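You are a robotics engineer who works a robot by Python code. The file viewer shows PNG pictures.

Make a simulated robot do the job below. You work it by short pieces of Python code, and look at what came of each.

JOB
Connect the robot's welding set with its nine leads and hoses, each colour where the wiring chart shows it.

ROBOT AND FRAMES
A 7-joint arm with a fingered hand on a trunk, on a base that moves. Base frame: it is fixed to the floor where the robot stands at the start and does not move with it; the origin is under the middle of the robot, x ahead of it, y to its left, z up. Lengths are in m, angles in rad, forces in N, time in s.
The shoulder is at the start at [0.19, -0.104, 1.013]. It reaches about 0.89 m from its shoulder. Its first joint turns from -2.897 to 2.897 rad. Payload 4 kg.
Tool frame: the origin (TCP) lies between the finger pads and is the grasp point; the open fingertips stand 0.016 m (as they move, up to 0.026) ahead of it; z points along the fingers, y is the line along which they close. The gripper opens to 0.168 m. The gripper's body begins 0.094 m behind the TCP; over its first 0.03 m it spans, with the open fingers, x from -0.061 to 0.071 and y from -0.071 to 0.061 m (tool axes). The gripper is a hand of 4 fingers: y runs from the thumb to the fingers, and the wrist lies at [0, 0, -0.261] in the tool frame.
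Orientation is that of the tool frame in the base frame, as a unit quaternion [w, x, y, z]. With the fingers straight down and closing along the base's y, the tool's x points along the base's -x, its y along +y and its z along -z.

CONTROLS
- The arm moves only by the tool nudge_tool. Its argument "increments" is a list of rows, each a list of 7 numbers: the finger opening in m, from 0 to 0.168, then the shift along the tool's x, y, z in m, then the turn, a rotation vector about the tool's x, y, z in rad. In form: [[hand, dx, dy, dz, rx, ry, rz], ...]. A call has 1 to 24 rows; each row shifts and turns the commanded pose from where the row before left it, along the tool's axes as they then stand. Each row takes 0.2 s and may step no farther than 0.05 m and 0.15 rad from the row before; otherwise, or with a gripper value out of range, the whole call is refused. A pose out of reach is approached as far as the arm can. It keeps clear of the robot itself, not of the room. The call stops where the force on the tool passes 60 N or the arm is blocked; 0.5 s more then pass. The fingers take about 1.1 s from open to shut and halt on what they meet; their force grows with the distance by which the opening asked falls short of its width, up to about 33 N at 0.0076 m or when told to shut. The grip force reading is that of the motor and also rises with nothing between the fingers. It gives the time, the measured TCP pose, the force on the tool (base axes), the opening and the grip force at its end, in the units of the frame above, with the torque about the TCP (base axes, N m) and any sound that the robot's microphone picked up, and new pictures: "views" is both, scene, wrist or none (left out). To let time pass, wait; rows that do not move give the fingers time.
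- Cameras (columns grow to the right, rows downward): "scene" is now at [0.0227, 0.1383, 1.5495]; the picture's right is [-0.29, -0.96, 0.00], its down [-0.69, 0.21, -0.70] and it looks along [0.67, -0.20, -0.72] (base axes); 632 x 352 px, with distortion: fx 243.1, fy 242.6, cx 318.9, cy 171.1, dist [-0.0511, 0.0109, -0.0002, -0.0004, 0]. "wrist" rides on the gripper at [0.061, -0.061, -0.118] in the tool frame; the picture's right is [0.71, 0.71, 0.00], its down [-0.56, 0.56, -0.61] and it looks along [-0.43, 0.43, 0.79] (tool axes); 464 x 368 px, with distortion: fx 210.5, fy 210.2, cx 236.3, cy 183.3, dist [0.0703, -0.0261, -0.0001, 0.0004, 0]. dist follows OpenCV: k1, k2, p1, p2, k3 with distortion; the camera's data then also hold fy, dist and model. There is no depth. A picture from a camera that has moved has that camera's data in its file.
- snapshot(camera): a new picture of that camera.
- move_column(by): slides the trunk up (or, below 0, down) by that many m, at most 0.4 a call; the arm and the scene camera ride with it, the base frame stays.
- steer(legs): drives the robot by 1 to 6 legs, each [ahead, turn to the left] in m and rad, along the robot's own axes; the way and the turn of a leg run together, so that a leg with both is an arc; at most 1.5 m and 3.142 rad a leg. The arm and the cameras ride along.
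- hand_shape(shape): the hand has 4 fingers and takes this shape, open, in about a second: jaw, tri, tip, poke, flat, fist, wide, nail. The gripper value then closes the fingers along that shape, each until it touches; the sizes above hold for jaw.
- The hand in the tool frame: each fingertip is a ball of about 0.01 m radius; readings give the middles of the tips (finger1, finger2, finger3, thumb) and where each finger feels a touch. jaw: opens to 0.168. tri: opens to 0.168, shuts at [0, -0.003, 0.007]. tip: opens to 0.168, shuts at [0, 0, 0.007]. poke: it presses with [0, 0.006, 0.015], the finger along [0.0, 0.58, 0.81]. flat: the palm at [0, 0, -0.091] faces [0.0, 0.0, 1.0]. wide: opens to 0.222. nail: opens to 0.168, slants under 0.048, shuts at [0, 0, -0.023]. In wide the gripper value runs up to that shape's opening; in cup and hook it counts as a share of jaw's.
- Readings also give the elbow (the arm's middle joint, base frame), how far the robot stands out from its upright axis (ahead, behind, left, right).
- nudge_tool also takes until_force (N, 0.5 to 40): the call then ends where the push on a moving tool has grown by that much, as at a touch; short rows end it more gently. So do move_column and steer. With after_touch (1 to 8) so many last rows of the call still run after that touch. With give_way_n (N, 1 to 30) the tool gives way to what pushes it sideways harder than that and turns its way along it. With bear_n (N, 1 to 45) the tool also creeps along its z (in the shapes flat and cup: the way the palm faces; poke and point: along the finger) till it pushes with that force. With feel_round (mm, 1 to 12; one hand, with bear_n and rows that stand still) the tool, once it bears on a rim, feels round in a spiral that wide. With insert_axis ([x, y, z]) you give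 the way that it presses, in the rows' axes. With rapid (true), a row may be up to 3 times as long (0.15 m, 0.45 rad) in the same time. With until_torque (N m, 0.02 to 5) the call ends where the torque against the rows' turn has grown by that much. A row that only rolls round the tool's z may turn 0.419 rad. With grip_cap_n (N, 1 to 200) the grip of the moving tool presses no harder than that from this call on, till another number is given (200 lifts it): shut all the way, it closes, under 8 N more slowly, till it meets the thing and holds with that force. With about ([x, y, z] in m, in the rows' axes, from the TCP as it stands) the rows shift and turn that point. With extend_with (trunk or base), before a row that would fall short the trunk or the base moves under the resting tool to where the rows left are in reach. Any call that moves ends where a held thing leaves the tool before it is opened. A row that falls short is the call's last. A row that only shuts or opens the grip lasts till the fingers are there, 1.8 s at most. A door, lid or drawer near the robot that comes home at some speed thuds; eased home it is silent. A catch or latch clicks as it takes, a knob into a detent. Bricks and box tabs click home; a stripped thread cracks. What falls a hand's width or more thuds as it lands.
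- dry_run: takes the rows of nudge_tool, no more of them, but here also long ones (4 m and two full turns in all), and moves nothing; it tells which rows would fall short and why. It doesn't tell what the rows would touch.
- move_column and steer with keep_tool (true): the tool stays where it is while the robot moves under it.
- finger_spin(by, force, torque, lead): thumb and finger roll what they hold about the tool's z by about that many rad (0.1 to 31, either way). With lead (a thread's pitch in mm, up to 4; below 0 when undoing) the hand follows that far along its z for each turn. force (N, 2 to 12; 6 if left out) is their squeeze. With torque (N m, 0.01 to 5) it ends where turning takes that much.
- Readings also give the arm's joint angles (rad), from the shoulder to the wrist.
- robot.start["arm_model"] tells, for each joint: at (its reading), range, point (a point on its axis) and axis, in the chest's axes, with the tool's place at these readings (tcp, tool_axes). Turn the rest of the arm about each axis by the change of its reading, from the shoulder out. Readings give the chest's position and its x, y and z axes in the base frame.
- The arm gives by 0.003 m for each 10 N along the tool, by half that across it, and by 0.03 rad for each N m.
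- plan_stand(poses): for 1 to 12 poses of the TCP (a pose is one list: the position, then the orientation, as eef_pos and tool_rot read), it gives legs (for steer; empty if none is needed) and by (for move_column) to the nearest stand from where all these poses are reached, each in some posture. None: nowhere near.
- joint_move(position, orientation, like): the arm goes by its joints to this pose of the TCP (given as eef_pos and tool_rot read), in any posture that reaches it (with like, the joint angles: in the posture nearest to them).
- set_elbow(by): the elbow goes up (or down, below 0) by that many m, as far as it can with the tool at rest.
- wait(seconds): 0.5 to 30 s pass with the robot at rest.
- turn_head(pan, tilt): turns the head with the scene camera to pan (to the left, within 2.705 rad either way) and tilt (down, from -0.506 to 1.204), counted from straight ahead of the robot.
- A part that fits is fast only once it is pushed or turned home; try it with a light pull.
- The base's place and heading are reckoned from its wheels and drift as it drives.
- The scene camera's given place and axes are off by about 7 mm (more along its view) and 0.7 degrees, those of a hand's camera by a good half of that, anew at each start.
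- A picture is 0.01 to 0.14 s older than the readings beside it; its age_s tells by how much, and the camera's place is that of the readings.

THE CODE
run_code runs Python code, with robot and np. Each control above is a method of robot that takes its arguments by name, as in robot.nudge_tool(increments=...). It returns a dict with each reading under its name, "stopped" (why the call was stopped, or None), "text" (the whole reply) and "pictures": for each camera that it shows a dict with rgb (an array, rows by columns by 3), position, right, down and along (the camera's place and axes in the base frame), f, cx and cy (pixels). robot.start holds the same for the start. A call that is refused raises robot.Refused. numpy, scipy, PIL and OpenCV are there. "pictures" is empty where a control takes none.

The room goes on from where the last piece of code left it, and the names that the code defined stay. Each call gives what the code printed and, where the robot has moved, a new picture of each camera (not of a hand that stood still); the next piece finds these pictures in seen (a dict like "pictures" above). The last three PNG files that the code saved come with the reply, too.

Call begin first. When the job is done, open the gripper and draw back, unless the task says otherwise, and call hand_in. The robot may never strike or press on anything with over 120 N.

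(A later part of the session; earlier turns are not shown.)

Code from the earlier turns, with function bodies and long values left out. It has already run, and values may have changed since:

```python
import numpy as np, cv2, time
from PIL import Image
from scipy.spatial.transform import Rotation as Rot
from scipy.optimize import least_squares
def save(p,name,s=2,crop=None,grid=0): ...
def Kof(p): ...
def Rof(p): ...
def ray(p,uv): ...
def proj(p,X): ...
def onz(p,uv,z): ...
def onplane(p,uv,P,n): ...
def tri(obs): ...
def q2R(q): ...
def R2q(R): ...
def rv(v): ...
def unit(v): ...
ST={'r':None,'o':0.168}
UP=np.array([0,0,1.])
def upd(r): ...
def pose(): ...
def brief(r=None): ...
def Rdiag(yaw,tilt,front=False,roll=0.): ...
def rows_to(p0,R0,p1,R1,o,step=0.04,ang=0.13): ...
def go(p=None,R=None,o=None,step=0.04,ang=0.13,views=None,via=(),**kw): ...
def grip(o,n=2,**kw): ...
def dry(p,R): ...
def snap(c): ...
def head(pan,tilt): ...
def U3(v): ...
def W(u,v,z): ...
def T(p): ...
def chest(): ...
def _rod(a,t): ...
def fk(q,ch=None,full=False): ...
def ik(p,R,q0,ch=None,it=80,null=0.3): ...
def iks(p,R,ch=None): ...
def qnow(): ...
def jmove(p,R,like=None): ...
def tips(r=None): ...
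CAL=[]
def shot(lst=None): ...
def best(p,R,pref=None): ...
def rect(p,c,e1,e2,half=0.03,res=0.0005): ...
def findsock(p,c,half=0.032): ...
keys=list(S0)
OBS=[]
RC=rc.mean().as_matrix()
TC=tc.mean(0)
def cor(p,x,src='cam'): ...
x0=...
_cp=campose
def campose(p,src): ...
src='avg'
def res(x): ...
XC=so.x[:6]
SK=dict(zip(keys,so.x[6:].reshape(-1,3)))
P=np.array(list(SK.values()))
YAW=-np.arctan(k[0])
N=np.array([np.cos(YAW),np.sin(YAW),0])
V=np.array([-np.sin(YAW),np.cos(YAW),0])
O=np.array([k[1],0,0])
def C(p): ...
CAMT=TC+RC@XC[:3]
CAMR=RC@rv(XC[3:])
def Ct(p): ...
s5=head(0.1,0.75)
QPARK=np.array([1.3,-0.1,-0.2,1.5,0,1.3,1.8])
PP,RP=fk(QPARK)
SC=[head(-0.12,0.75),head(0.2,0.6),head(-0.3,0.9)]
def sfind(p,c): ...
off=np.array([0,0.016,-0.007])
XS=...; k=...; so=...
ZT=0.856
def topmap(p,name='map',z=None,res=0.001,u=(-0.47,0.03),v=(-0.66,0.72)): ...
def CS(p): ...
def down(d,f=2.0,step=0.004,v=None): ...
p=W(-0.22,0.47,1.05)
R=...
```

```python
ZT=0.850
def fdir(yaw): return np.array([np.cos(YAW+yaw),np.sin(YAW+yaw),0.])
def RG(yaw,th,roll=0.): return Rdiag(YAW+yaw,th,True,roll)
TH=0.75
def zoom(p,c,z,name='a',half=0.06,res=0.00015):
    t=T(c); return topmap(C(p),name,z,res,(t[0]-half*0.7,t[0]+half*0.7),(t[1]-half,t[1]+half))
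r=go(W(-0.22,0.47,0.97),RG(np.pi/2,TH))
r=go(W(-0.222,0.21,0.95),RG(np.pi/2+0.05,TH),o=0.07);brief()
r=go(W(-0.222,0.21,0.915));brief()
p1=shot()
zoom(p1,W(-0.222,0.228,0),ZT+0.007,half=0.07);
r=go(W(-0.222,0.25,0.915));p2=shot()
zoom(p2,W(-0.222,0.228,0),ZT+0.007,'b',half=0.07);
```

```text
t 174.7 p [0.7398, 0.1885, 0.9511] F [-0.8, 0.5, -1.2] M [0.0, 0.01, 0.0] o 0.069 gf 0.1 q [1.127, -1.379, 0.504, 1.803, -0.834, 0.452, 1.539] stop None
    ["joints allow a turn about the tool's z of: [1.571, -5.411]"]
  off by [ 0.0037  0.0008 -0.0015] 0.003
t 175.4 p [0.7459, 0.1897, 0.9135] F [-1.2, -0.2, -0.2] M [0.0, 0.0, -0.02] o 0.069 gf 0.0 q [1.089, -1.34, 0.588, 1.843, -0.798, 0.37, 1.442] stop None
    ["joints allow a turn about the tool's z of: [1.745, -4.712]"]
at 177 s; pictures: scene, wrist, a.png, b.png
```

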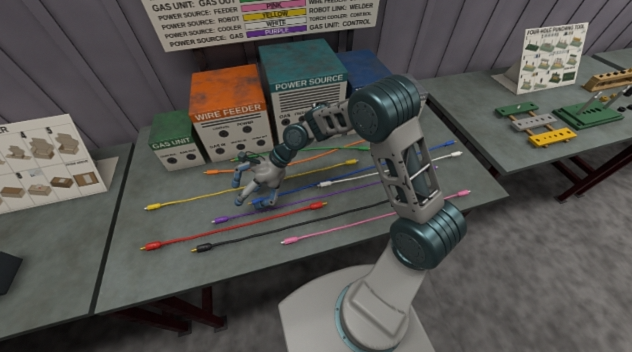

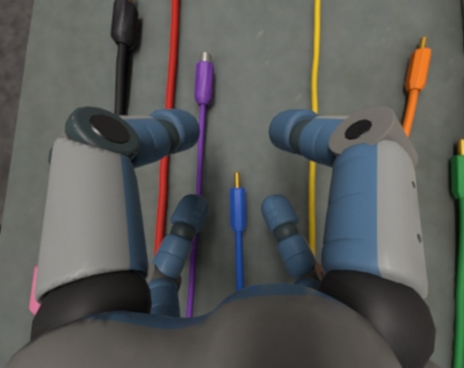

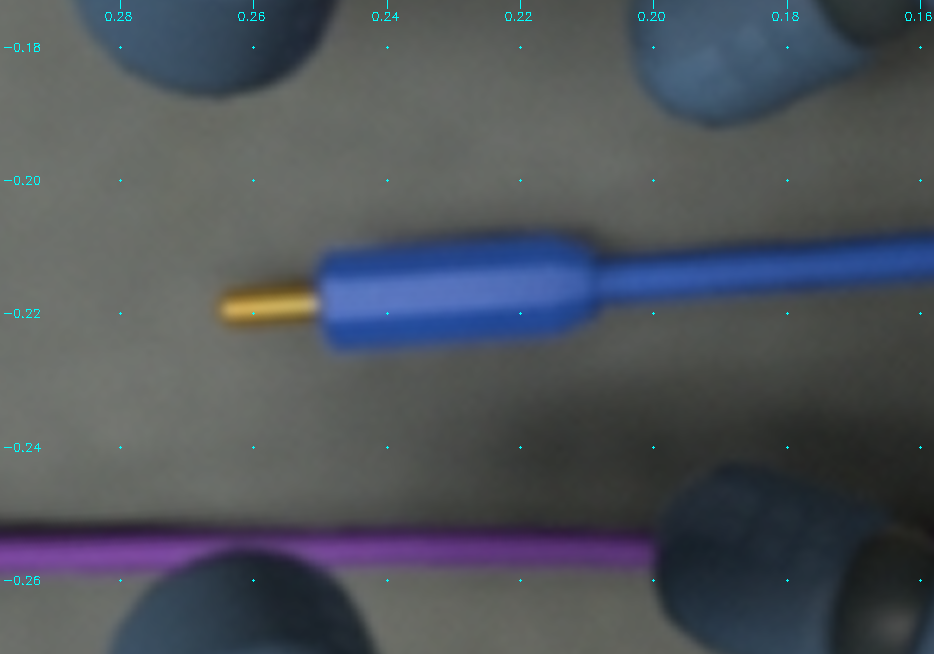

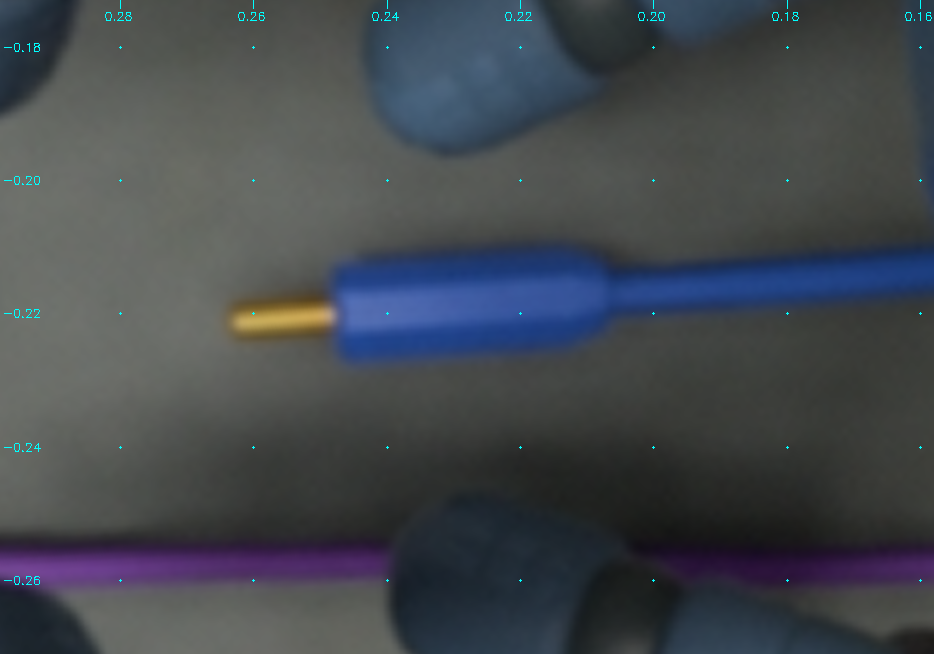

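```python
def rel(d=(0,0,0),w=(0,0,0),o=None,step=0.02,ang=0.1,n=None,still=0,**kw):
    # shift d and turn w, both in base axes, relative to the commanded pose
    p,R=pose(); d=np.array(d,float); w=np.array(w,float)
    if o is None:o=ST['o']
    ST['o']=o
    n=n or int(max(1,np.ceil(np.linalg.norm(d)/step),np.ceil(np.linalg.norm(w)/ang)))
    rows=[];wt=R.T@w/n
    for i in range(n):
        rows.append([float(o),*map(float,R.T@d/n),*map(float,wt)]);R=R@rv(wt)
    rows+=[[float(o),0,0,0,0,0,0]]*still
    return upd(robot.nudge_tool(increments=rows,**kw))
def tcp_for(face,yaw,back,Rb,th):
    f=fdir(yaw);a=Rb+0.011
    return face-f*back-f*(-a*np.cos(th)+0.006*np.sin(th))
face=W(-0.2193,0.2485,0);yaw=np.pi/2+0.075
g=tcp_for(face,yaw,0.032,0.0075,TH)
r=go(g+UP*0.915,RG(yaw,TH),o=0.046)
r=go(g+UP*0.892,step=0.01);brief();print(tips()[:,2])
p=shot();zoom(p,W(-0.222,0.228,0),ZT+0.0075,half=0.07);save(p,'b',5,crop=(140,90,330,290),grid=10)
print([T(x) for x in tips()])
```

```text
t 178.7 p [0.7446, 0.2077, 0.892] F [-0.7, -0.2, 0.1] M [-0.01, -0.01, 0.03] o 0.0461 gf 0.0 q [1.014, -1.306, 0.651, 1.845, -0.766, 0.316, 1.401] stop None
    ["joints allow a turn about the tool's z of: [1.745, -5.236]"]
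[0.9017 0.8719 0.8708 0.9032]
[array([-0.1972,  0.2517,  0.9019]), array([-0.1942,  0.2179,  0.8721]), array([-0.2406,  0.2143,  0.871 ]), array([-0.242 ,  0.2477,  0.9034])]
at 179 s; pictures: scene, wrist, a.png, b.png
```

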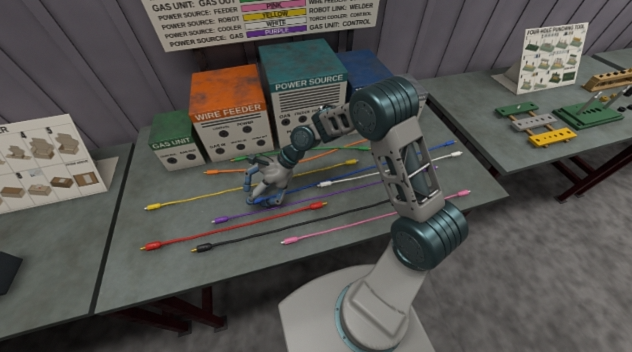

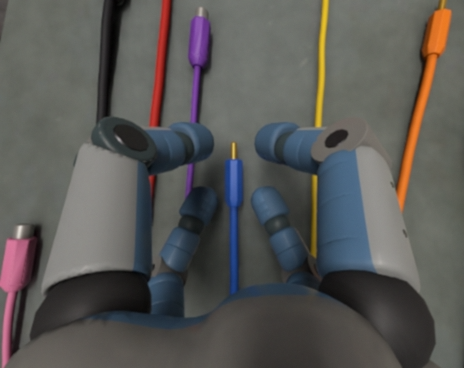

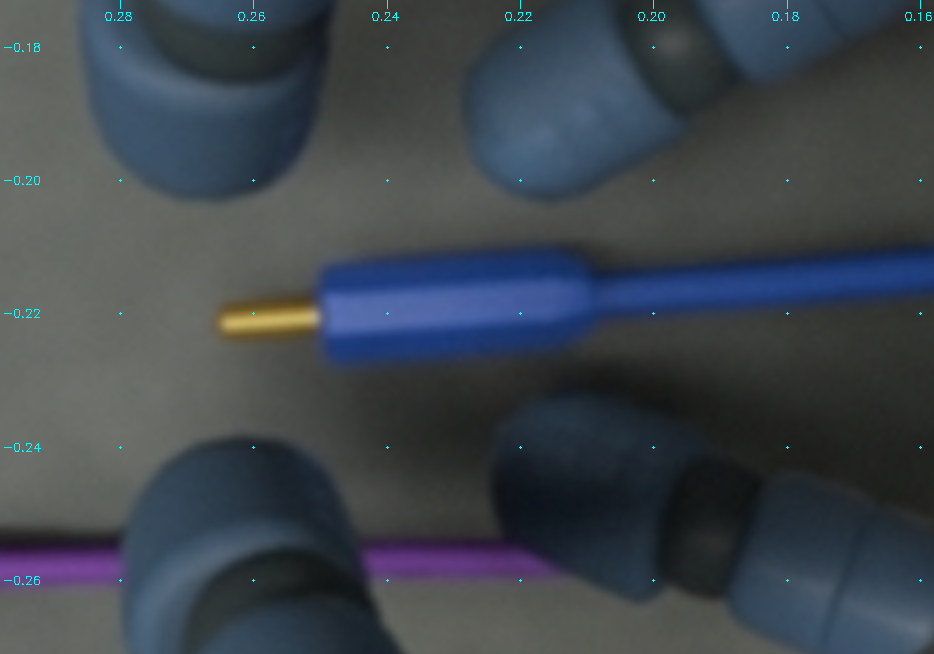

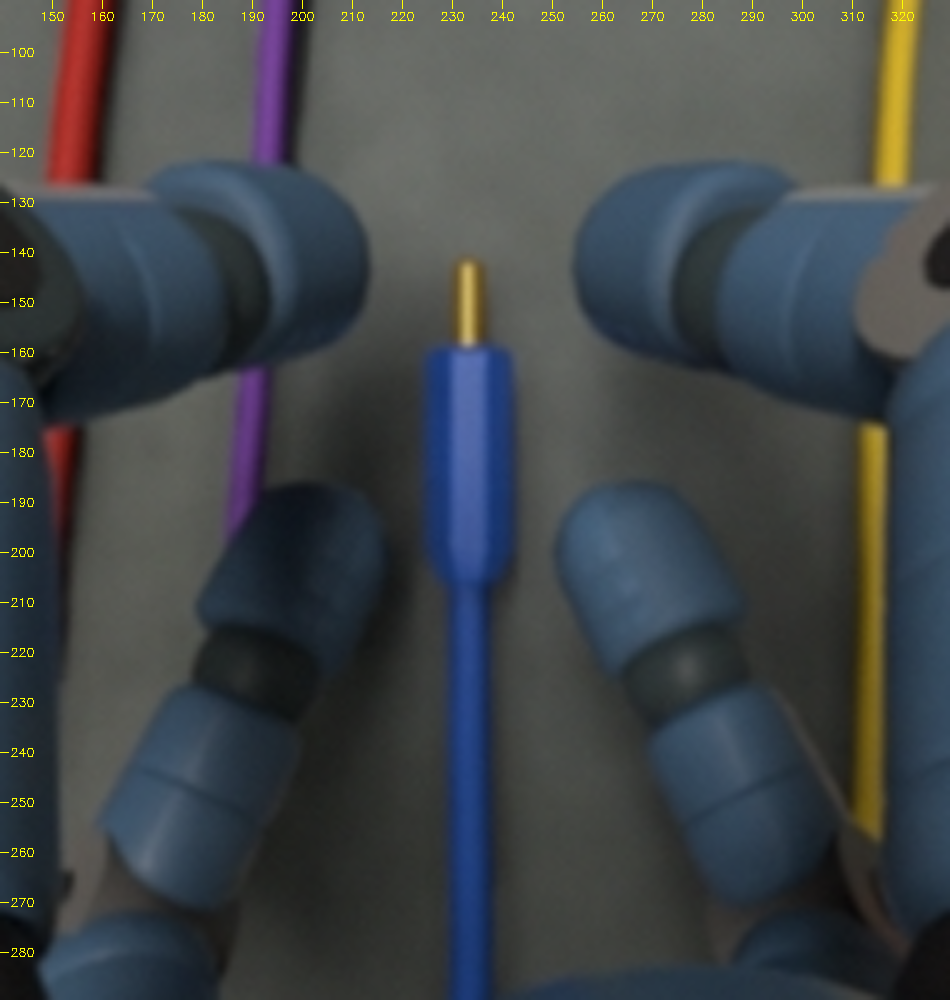

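```python
r=rel(-UP*0.006,o=0.042)
r=down(0.014,2.5,0.002);brief();print(tips()[:,2])
r=grip(0.036);r=down(0.004,2.5,0.001);brief();print(tips()[:,2])
r=grip(0.022,5);brief();print(r['fingertips'])
pa=shot()
r=rel(UP*0.03,step=0.006);brief();print(r['fingertips'])
pb=shot()
def cr(p,c=(170,100,300,260)): return p['rgb'][c[1]:c[3],c[0]:c[2]]
save(np.hstack([cr(pa),cr(pb)]),'a',6)
```

```text
t 181.4 p [0.744, 0.2076, 0.88] F [0.4, -0.5, 1.5] M [-0.01, -0.02, -0.02] o 0.0416 gf 0.0 q [1.007, -1.302, 0.681, 1.848, -0.757, 0.29, 1.381] stop stopped in row 5: the force on the tool changed by as much as was asked; the commanded pose now lies on the row's line, as far along as the tool got
    ['touch: [-, [-0.0066, 0.0307, 0.0181], [-0.0316, 0.0053, 0.0181], -]', "joints allow a turn about the tool's z of: [1.745, -5.236]", "stopped in row 5: the force on the tool changed by as much as was asked; the commanded pose now lies on the row's line, as far along as the tool got"]
[0.8896 0.8602 0.8614 0.8891]
t 184.1 p [0.7458, 0.2081, 0.8787] F [-0.3, 0.0, 0.7] M [-0.01, -0.01, -0.04] o 0.0368 gf 0.0 q [1.004, -1.297, 0.686, 1.845, -0.757, 0.29, 1.379] stop stopped in row 4: the force on the tool changed by as much as was asked; the commanded pose now lies on the row's line, as far along as the tool got
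    ['touch: [-, [-0.006, 0.0276, 0.0173], [-0.0279, 0.0063, 0.0183], -]', "joints allow a turn about the tool's z of: [1.745, -5.236]", "stopped in row 4: the force on the tool changed by as much as was asked; the commanded pose now lies on the row's line, as far along as the tool got"]
[0.8865 0.8614 0.8622 0.8878]
t 186.4 p [0.7464, 0.2072, 0.8781] F [0.7, 0.4, 1.7] M [0.0, -0.03, -0.01] o 0.0215 gf 0.0 q [1.004, -1.297, 0.686, 1.845, -0.757, 0.29, 1.379] stop None
    ['mean force: [0.05, -0.13, 0.87]', 'touch: [-, [-0.0068, 0.0175, 0.0096], [-0.0177, 0.0069, 0.0097], -]', "joints allow a turn about the tool's z of: [1.745, -5.236]"]
[[0.0204, 0.0002, 0.0061], [0.0006, 0.0208, 0.007], [-0.0215, -0.0001, 0.0066], [-0.0002, -0.0198, 0.0069]]
t 188.8 p [0.7461, 0.2088, 0.9098] F [0.0, 0.0, -0.5] M [-0.01, 0.01, -0.01] o 0.0225 gf 0.1 q [0.995, -1.286, 0.606, 1.848, -0.777, 0.347, 1.435] stop None
    ['touch: [-, [-0.0054, 0.0157, 0.0083], [-0.0166, 0.0062, 0.0079], -]', "joints allow a turn about the tool's z of: [1.745, -4.712]"]
[[0.0204, 0.0002, 0.0061], [0.0003, 0.0213, 0.0069], [-0.0212, -0.0002, 0.0061], [-0.0002, -0.0198, 0.0069]]
at 190 s; pictures: scene, wrist, a.png
```

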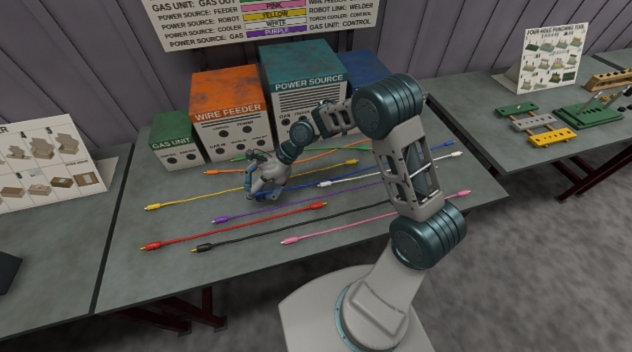

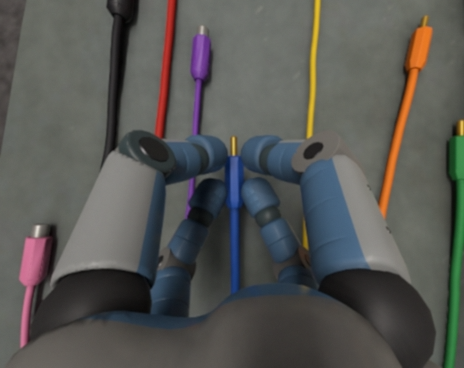

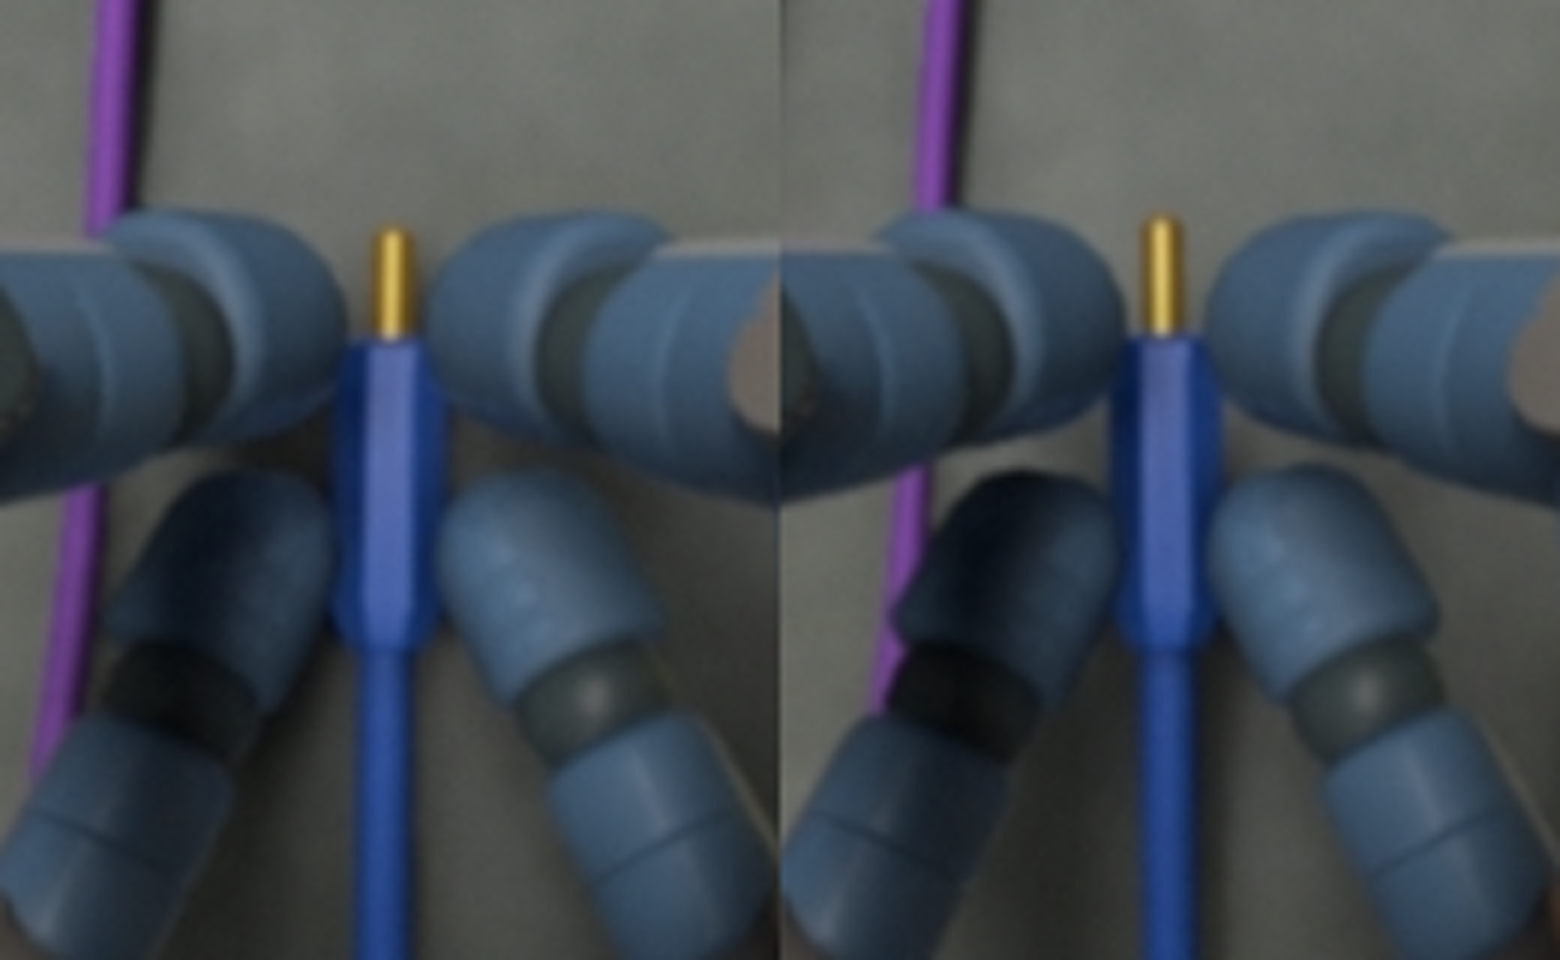

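```python
r=rel(-UP*0.024,step=0.008);r=down(0.01,2.5,0.002);brief()
ims=[]
for o in (0.016,0.010,0.0):
    r=grip(o,5);brief();print(r['fingertips']);ims.append(cr(shot()))
r=rel(UP*0.03,step=0.006);brief();print(r['fingertips']);ims.append(cr(shot()))
save(np.hstack(ims),'a',3.5)
```

```text
t 192.5 p [0.7452, 0.2082, 0.8769] F [0.2, 0.3, 1.7] M [0.01, -0.01, 0.03] o 0.022 gf 0.0 q [0.99, -1.281, 0.686, 1.861, -0.756, 0.281, 1.367] stop stopped in row 5: the force on the tool changed by as much as was asked; the commanded pose now lies on the row's line, as far along as the tool got
    ['touch: [-, [-0.006, 0.0161, 0.0084], [-0.0159, 0.0061, 0.0083], -]', "joints allow a turn about the tool's z of: [1.745, -4.538]", "stopped in row 5: the force on the tool changed by as much as was asked; the commanded pose now lies on the row's line, as far along as the tool got"]
t 197.6 p [0.7458, 0.2074, 0.878] F [0.0, 0.3, 3.7] M [-0.03, 0.0, 0.02] o 0.0203 gf 18.2 q [0.99, -1.281, 0.682, 1.861, -0.756, 0.281, 1.367] stop None
    ['mean force: [-0.09, -0.06, 2.95]', 'touch: [-, [-0.0054, 0.0154, 0.0125], [-0.015, 0.0051, 0.0118], -]', "joints allow a turn about the tool's z of: [1.745, -4.538]"]
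[[0.0061, 0.0001, 0.0011], [0.0002, 0.0154, 0.0049], [-0.0156, 0.0, 0.0042], [-0.0006, -0.0109, 0.0023]]
t 204.1 p [0.7458, 0.2074, 0.878] F [0.2, 0.6, 4.6] M [-0.04, -0.05, 0.03] o 0.0205 gf 33.1 q [0.99, -1.281, 0.682, 1.859, -0.756, 0.281, 1.367] stop None
    ['mean force: [0.09, -0.01, 3.58]', 'touch: [-, [-0.0051, 0.0158, 0.0143], [-0.014, 0.0054, 0.0127], -]', "joints allow a turn about the tool's z of: [1.745, -4.538]"]
[[0.0038, -0.0002, -0.0005], [0.0002, 0.0154, 0.0049], [-0.0156, 0.0, 0.0042], [-0.0006, -0.0109, 0.0023]]
t 211.3 p [0.7459, 0.2074, 0.878] F [0.0, 0.0, 4.5] M [-0.03, -0.03, 0.01] o 0.0205 gf 32.5 q [0.99, -1.281, 0.682, 1.859, -0.756, 0.281, 1.367] stop None
    ['mean force: [0.11, 0.0, 3.82]', 'touch: [-, [-0.0059, 0.0165, 0.014], [-0.0138, 0.0042, 0.0127], -]', "joints allow a turn about the tool's z of: [1.745, -4.538]"]
[[0.0038, -0.0002, -0.0005], [0.0002, 0.0154, 0.0049], [-0.0149, -0.0009, 0.0039], [-0.0006, -0.0109, 0.0023]]
t 213.9 p [0.7458, 0.2074, 0.9058] F [-0.7, -0.2, -0.4] M [-0.05, 0.01, 0.06] o 0.0204 gf 33.0 q [0.981, -1.269, 0.607, 1.864, -0.773, 0.335, 1.419] stop None
    ['touch: [-, [-0.0049, 0.0156, 0.0144], [-0.0139, 0.005, 0.0137], -]', "joints allow a turn about the tool's z of: [1.745, -5.236]"]
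[[0.0038, -0.0002, -0.0005], [0.0002, 0.0154, 0.0049], [-0.0149, -0.0009, 0.0039], [-0.0006, -0.0109, 0.0023]]
at 215 s; pictures: scene, wrist, a.png
```

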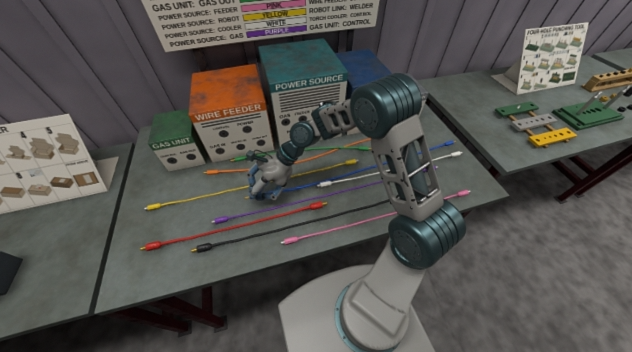

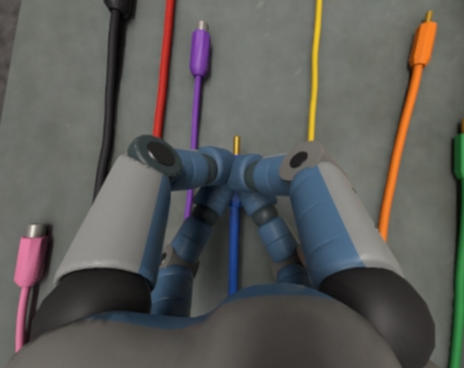

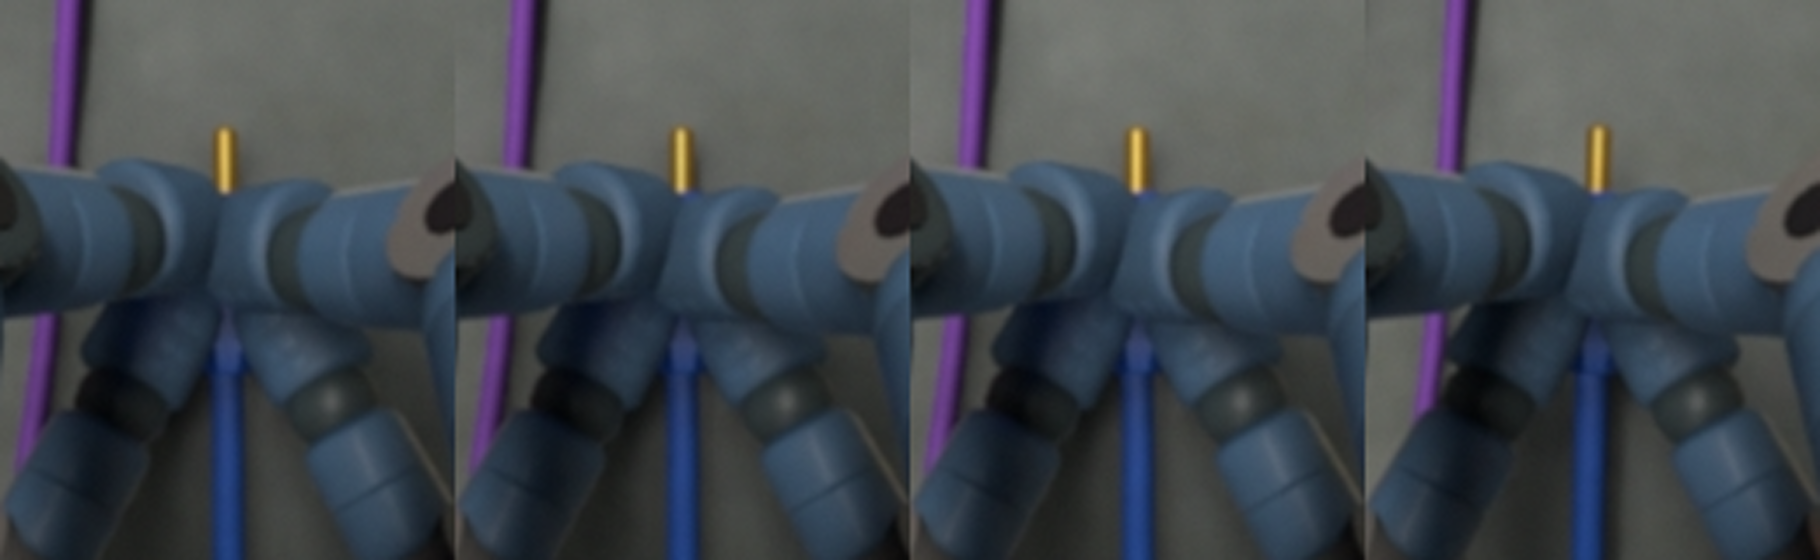

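```python
def pin_tool(p,uv,h,th=None):
    up=RG(0,th or TH).T@UP
    return onplane(Ct(p),uv,up*h,up)
p=shot()
pt=pin_tool(p,(235.3,135.8),-0.0205);print(pt,T(O+RG(0,TH)@pt))
def at_sock(k,gap,pt,R): return SK[k]-N*gap-R@pt
R=RG(0,TH)
r=rel(UP*0.05)
tgt=at_sock('WF_WATERIN',0.05,pt,R)
print(dry(tgt+UP*0.03,R))
r=go(tgt+UP*0.03,R,step=0.02,ang=0.08);brief()
r=go(at_sock('WF_WATERIN',0.025,pt,R),R,step=0.01);brief()
p=shot();save(p,'a',6,crop=(150,60,320,230),grid=10)
print(proj(C(p),SK['WF_WATERIN']))
```

```text
[ 0.0104 -0.0088  0.0407] [ 0.0376 -0.0011 -0.0205]
every row is in reach
fingertips at the last pose, as now bent (base frame): [[0.873, 0.244, 0.959], [0.867, 0.234, 0.944], [0.866, 0.256, 0.946], [0.877, 0.255, 0.96]]
t 224.1 p [0.871, 0.2475, 0.957] F [0.3, 0.7, 0.8] M [-0.01, -0.01, 0.01] o 0.02 gf 32.7 q [0.421, -1.466, 0.412, 1.868, 0.696, 0.349, 3.012] stop None
    ['touch: [-, [-0.0058, 0.0166, 0.0138], [-0.012, 0.0035, 0.0132], -]', "joints allow a turn about the tool's z of: [0.0, -5.934]"]
t 225.5 p [0.8971, 0.2476, 0.9263] F [-1.1, 0.0, -1.3] M [0.02, -0.07, 0.03] o 0.0199 gf 32.8 q [0.422, -1.396, 0.515, 1.824, 0.637, 0.278, 3.012] stop None
    ['touch: [-, [-0.005, 0.0166, 0.0139], [-0.0111, 0.004, 0.0128], -]', "joints allow a turn about the tool's z of: [0.0, -5.934]"]
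[233.9601 105.3385]
at 227 s; pictures: scene, wrist, a.png
```

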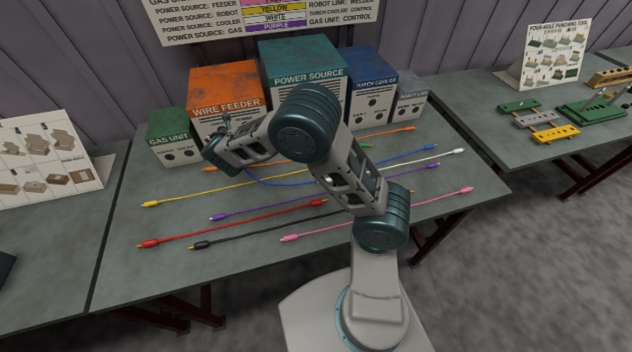

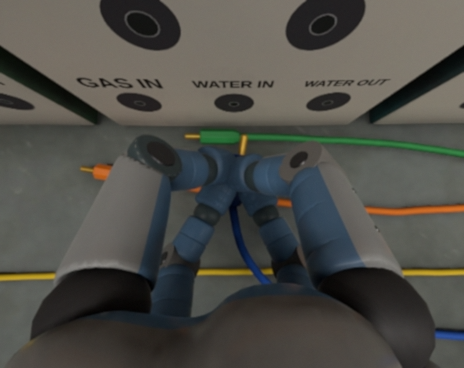

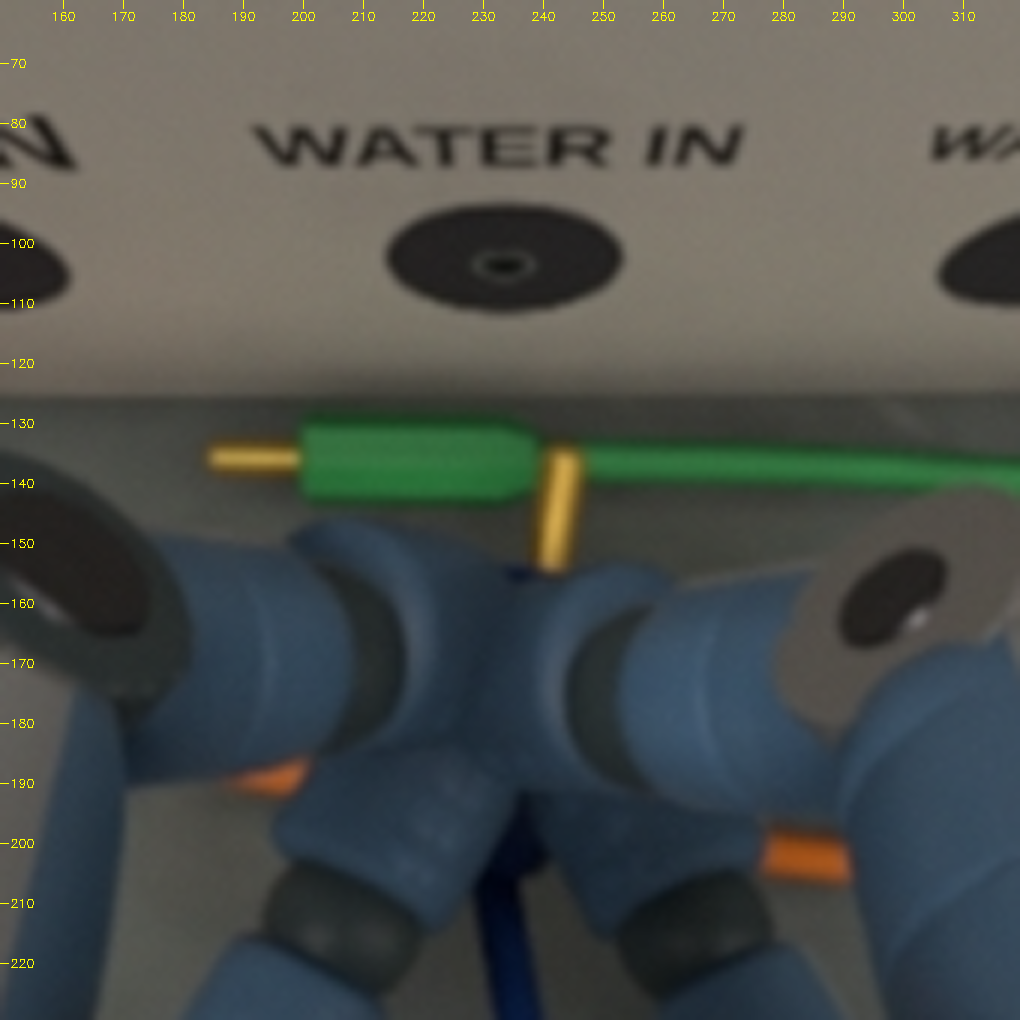

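```python
def turn_about(pt,w,d=(0,0,0),**kw):
    p,R=pose(); a=R@pt
    return rel(np.array(d)+a-rv(w)@a,w,**kw)
def sockrel(p,k):
    # socket centre in the tool frame, from this picture
    pc=C(p);f=findsock(pc,SK[k],0.024)
    t,R=pc['position'],Rof(pc)
    X=onplane(pc,f[0],SK[k],N) if f else SK[k]
    return CAMT+CAMR@R.T@(X-t),(f[0] if f else None)
pt=pin_tool(p,(243.7,134.3),-0.0205)
r=turn_about(pt,UP*0.16,ang=0.04);brief()
p=shot();s,uv=sockrel(p,'WF_WATERIN');print(uv,T(O+p['Rt']@(s-pt)))
d=p['Rt']@(s-pt)
r=rel(d-N*0.006,step=0.005,until_force=3);brief()
p=shot();save(p,'a',7,crop=(170,90,300,220),grid=10)
```

```text
t 230.6 p [0.8954, 0.2413, 0.9244] F [0.0, -0.5, 0.0] M [-0.03, 0.0, 0.02] o 0.02 gf 32.7 q [0.506, -1.412, 0.466, 1.894, 0.508, 0.173, 2.882] stop None
    ['touch: [-, [-0.0052, 0.0171, 0.0146], [-0.0095, 0.004, 0.0124], -]', "joints allow a turn about the tool's z of: [0.175, -5.76]"]
[238.6104 102.8907] [0.0246 0.0079 0.0008]
t 233.4 p [0.9128, 0.2511, 0.9273] F [-0.3, 0.3, -0.7] M [0.03, 0.0, 0.03] o 0.02 gf 32.9 q [0.48, -1.356, 0.501, 1.826, 0.492, 0.194, 2.848] stop None
    ['touch: [-, [-0.005, 0.0169, 0.0136], [-0.0099, 0.004, 0.0115], -]', "joints allow a turn about the tool's z of: [0.175, -5.76]"]
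at 235 s; pictures: scene, wrist, a.png
```

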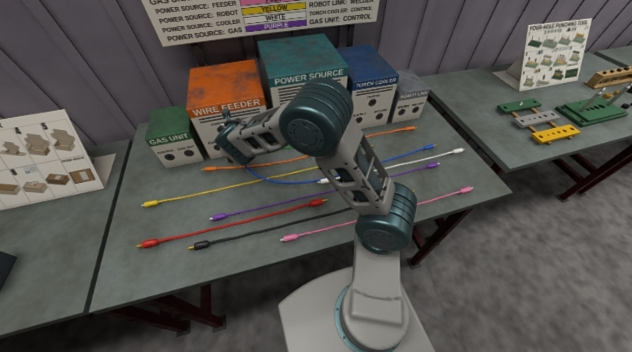

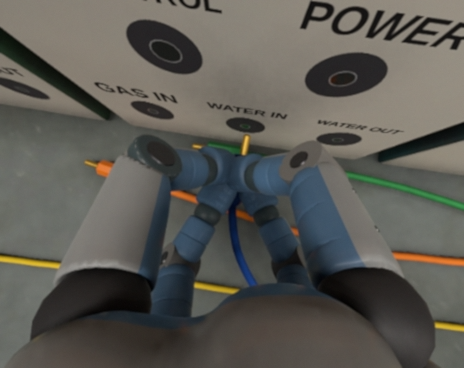

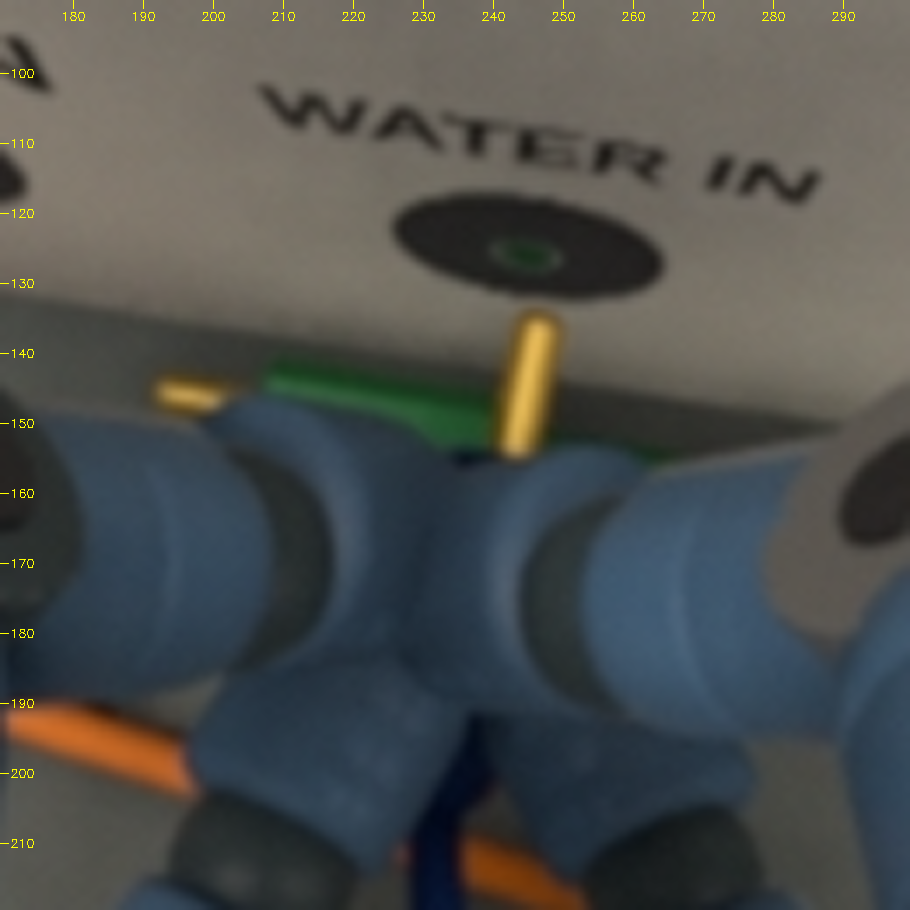

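```python
r=rel(V*0.0027)
r=down(0.010,3,0.001,N);brief();print(r['fingertips'])
p=shot();save(p,'a',7,crop=(170,90,300,220),grid=10);print(T(p['eef']),ST['r']['ft_force'])
```

```text
t 240.5 p [0.9217, 0.2536, 0.9255] F [-0.7, -0.1, -0.1] M [0.01, 0.04, 0.04] o 0.0199 gf 32.7 q [0.466, -1.325, 0.522, 1.792, 0.48, 0.201, 2.829] stop stopped in row 10: the force on the tool changed by as much as was asked; the commanded pose now lies on the row's line, as far along as the tool got
    ['touch: [-, [-0.0049, 0.0168, 0.0148], [-0.0086, 0.0034, 0.0113], -]', "joints allow a turn about the tool's z of: [0.175, -5.76]", "stopped in row 10: the force on the tool changed by as much as was asked; the commanded pose now lies on the row's line, as far along as the tool got"]
[[0.0038, -0.0002, -0.0005], [0.0007, 0.0176, 0.0059], [-0.0115, -0.0002, 0.0033], [-0.0006, -0.0109, 0.0023]]
[-0.0372  0.2603  0.9252] [-1.1, 0.1, -0.2]
at 242 s; pictures: scene, wrist, a.png
```

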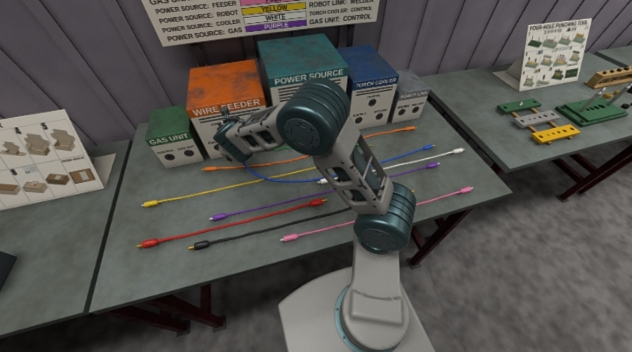

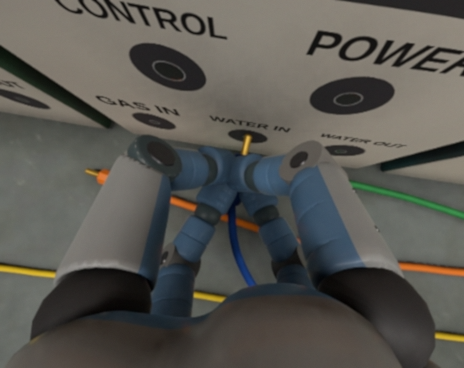

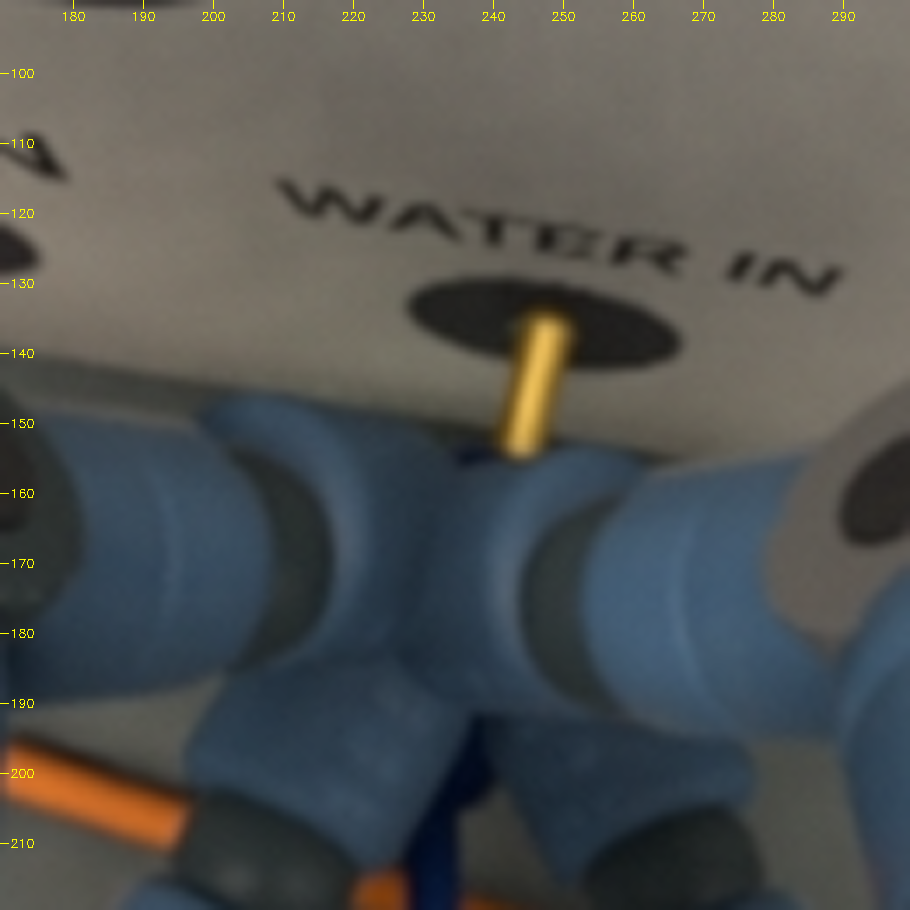

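```python
def wf(t=1.0):
    r=upd(robot.wait(seconds=t)); F=np.array(r['ft_force']); return np.array([F@N,F@V,F[2]])
print(wf())
r=down(0.004,6,0.001,N);brief();print(r['fingertips']);print(wf())
p=shot();save(p,'a',7,crop=(170,90,300,220),grid=10);print(T(p['eef']))
```

```text
[-1.3219 -0.1805 -1.    ]
t 246.7 p [0.9221, 0.2542, 0.9251] F [-3.0, -0.2, 0.2] M [0.03, -0.02, 0.04] o 0.0199 gf 32.9 q [0.466, -1.319, 0.52, 1.791, 0.471, 0.208, 2.82] stop stopped in row 4: the force on the tool changed by as much as was asked; the commanded pose now lies on the row's line, as far along as the tool got
    ['touch: [-, [-0.0052, 0.0169, 0.014], [-0.0087, 0.0024, 0.0106], -]', "joints allow a turn about the tool's z of: [0.175, -5.76]", "stopped in row 4: the force on the tool changed by as much as was asked; the commanded pose now lies on the row's line, as far along as the tool got"]
[[0.0038, -0.0002, -0.0005], [0.0007, 0.0176, 0.0059], [-0.0106, -0.0004, 0.0035], [-0.0006, -0.0109, 0.0023]]
[-2.2     0.1005 -0.5   ]
[-0.0369  0.2587  0.9252]
at 249 s; pictures: scene, wrist, a.png
```

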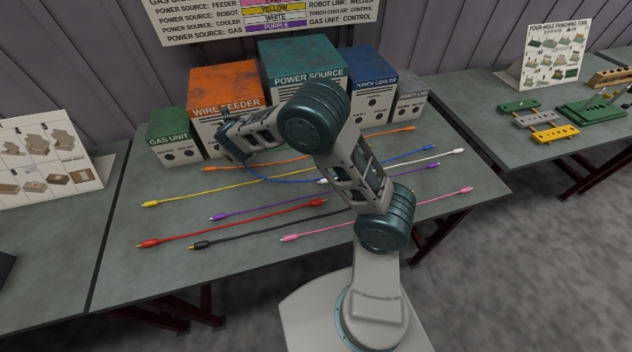

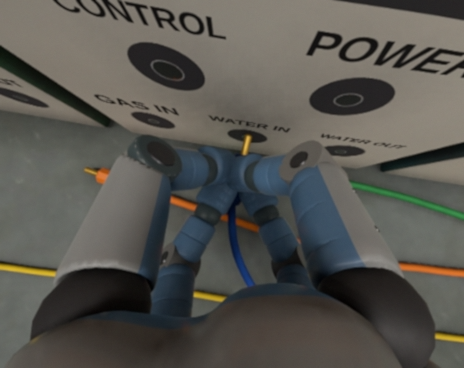

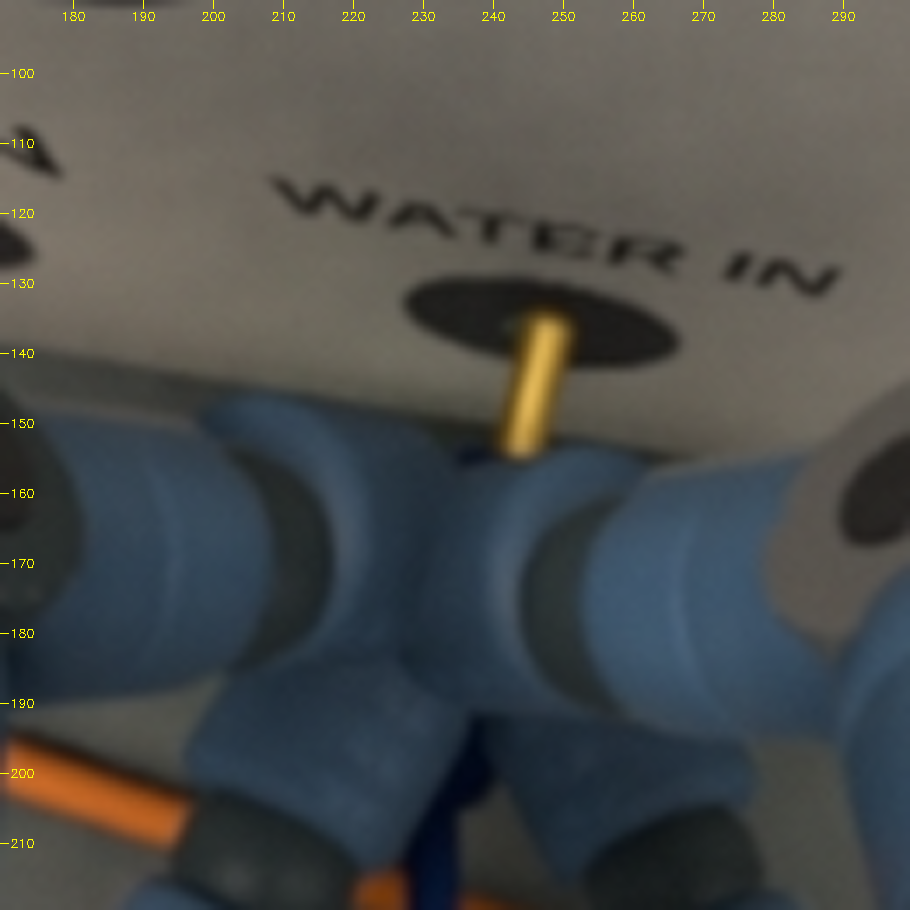

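```python
r=rel(-N*0.002);r=rel(V*0.0008-UP*0.0016)
r=down(0.008,6,0.001,N);brief();print(r['fingertips']);print(wf(0.5))
p=shot();save(p,'a',7,crop=(170,90,300,220),grid=10);print(T(p['eef']))
```

```text
t 254.3 p [0.9233, 0.2561, 0.9235] F [-0.2, 0.3, 0.7] M [-0.05, -0.01, 0.08] o 0.0199 gf 33.3 q [0.461, -1.312, 0.525, 1.787, 0.468, 0.209, 2.819] stop stopped in row 6: the force on the tool changed by as much as was asked; the commanded pose now lies on the row's line, as far along as the tool got
    ['touch: [-, [-0.0052, 0.0162, 0.0139], [-0.0089, 0.003, 0.0113], -]', "joints allow a turn about the tool's z of: [0.175, -5.76]", "stopped in row 6: the force on the tool changed by as much as was asked; the commanded pose now lies on the row's line, as far along as the tool got"]
[[0.0038, -0.0002, -0.0005], [0.0007, 0.0176, 0.0059], [-0.0103, 0.0001, 0.0024], [-0.0006, -0.0109, 0.0023]]
[-2.4987  0.1277 -0.4   ]
[-0.0374  0.2604  0.9237]
at 256 s; pictures: scene, wrist, a.png
```

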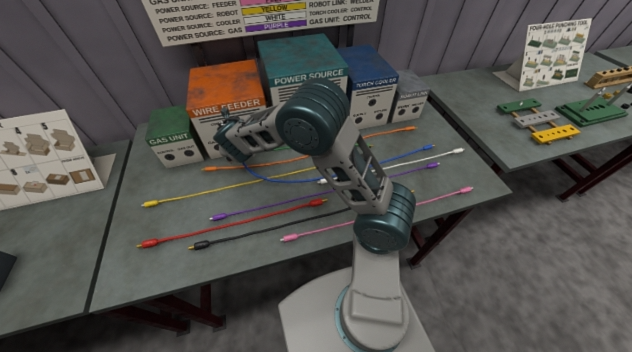

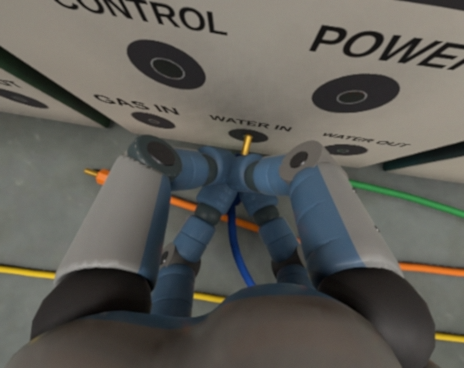

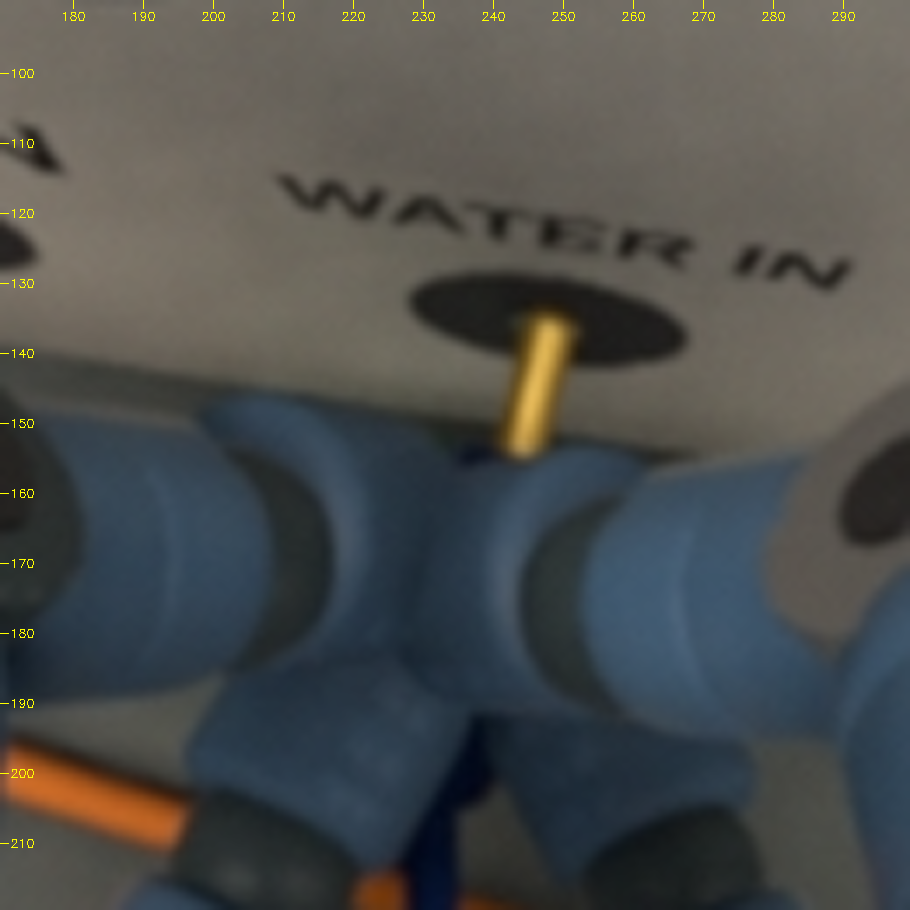

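```python
def feel(n=10,w=3,rows=3):
    p,R=pose()
    return upd(robot.nudge_tool(increments=[[ST['o'],0,0,0,0,0,0]]*rows,bear_n=n,feel_round=w,insert_axis=[float(x) for x in R.T@N]))
r=feel(10,3);brief();print(r['fingertips']);print(wf(0.5))
p=shot();save(p,'a',7,crop=(170,90,300,220),grid=10);print(T(p['eef']))
```

```text
t 265.5 p [0.9278, 0.2575, 0.9215] F [-2.8, -0.9, 0.6] M [-0.03, 0.02, 0.01] o 0.0199 gf 32.4 q [0.419, -1.185, 0.539, 1.669, 0.356, 0.4, 2.742] stop stopped in row 3: it sank and bears again, or is held from two sides; the commanded pose is now the measured one
    ['mean force: [-5.52, -0.5, -0.16]', 'touch: [-, [-0.005, 0.0173, 0.0148], [-0.0073, 0.0023, 0.0112], -]', "joints allow a turn about the tool's z of: [0.175, -5.585]", 'the tool went since the first touch: [0.0064, 0.0024, -0.0017]', 'stopped in row 3: it sank and bears again, or is held from two sides; the commanded pose is now the measured one']
[[0.0038, -0.0002, -0.0005], [0.0007, 0.0176, 0.0059], [-0.0099, 0.0002, 0.0014], [-0.0006, -0.0109, 0.0023]]
[-4.0925 -0.8313  0.9   ]
[-0.0309  0.2614  0.9214]
at 267 s; pictures: scene, wrist, a.png
```

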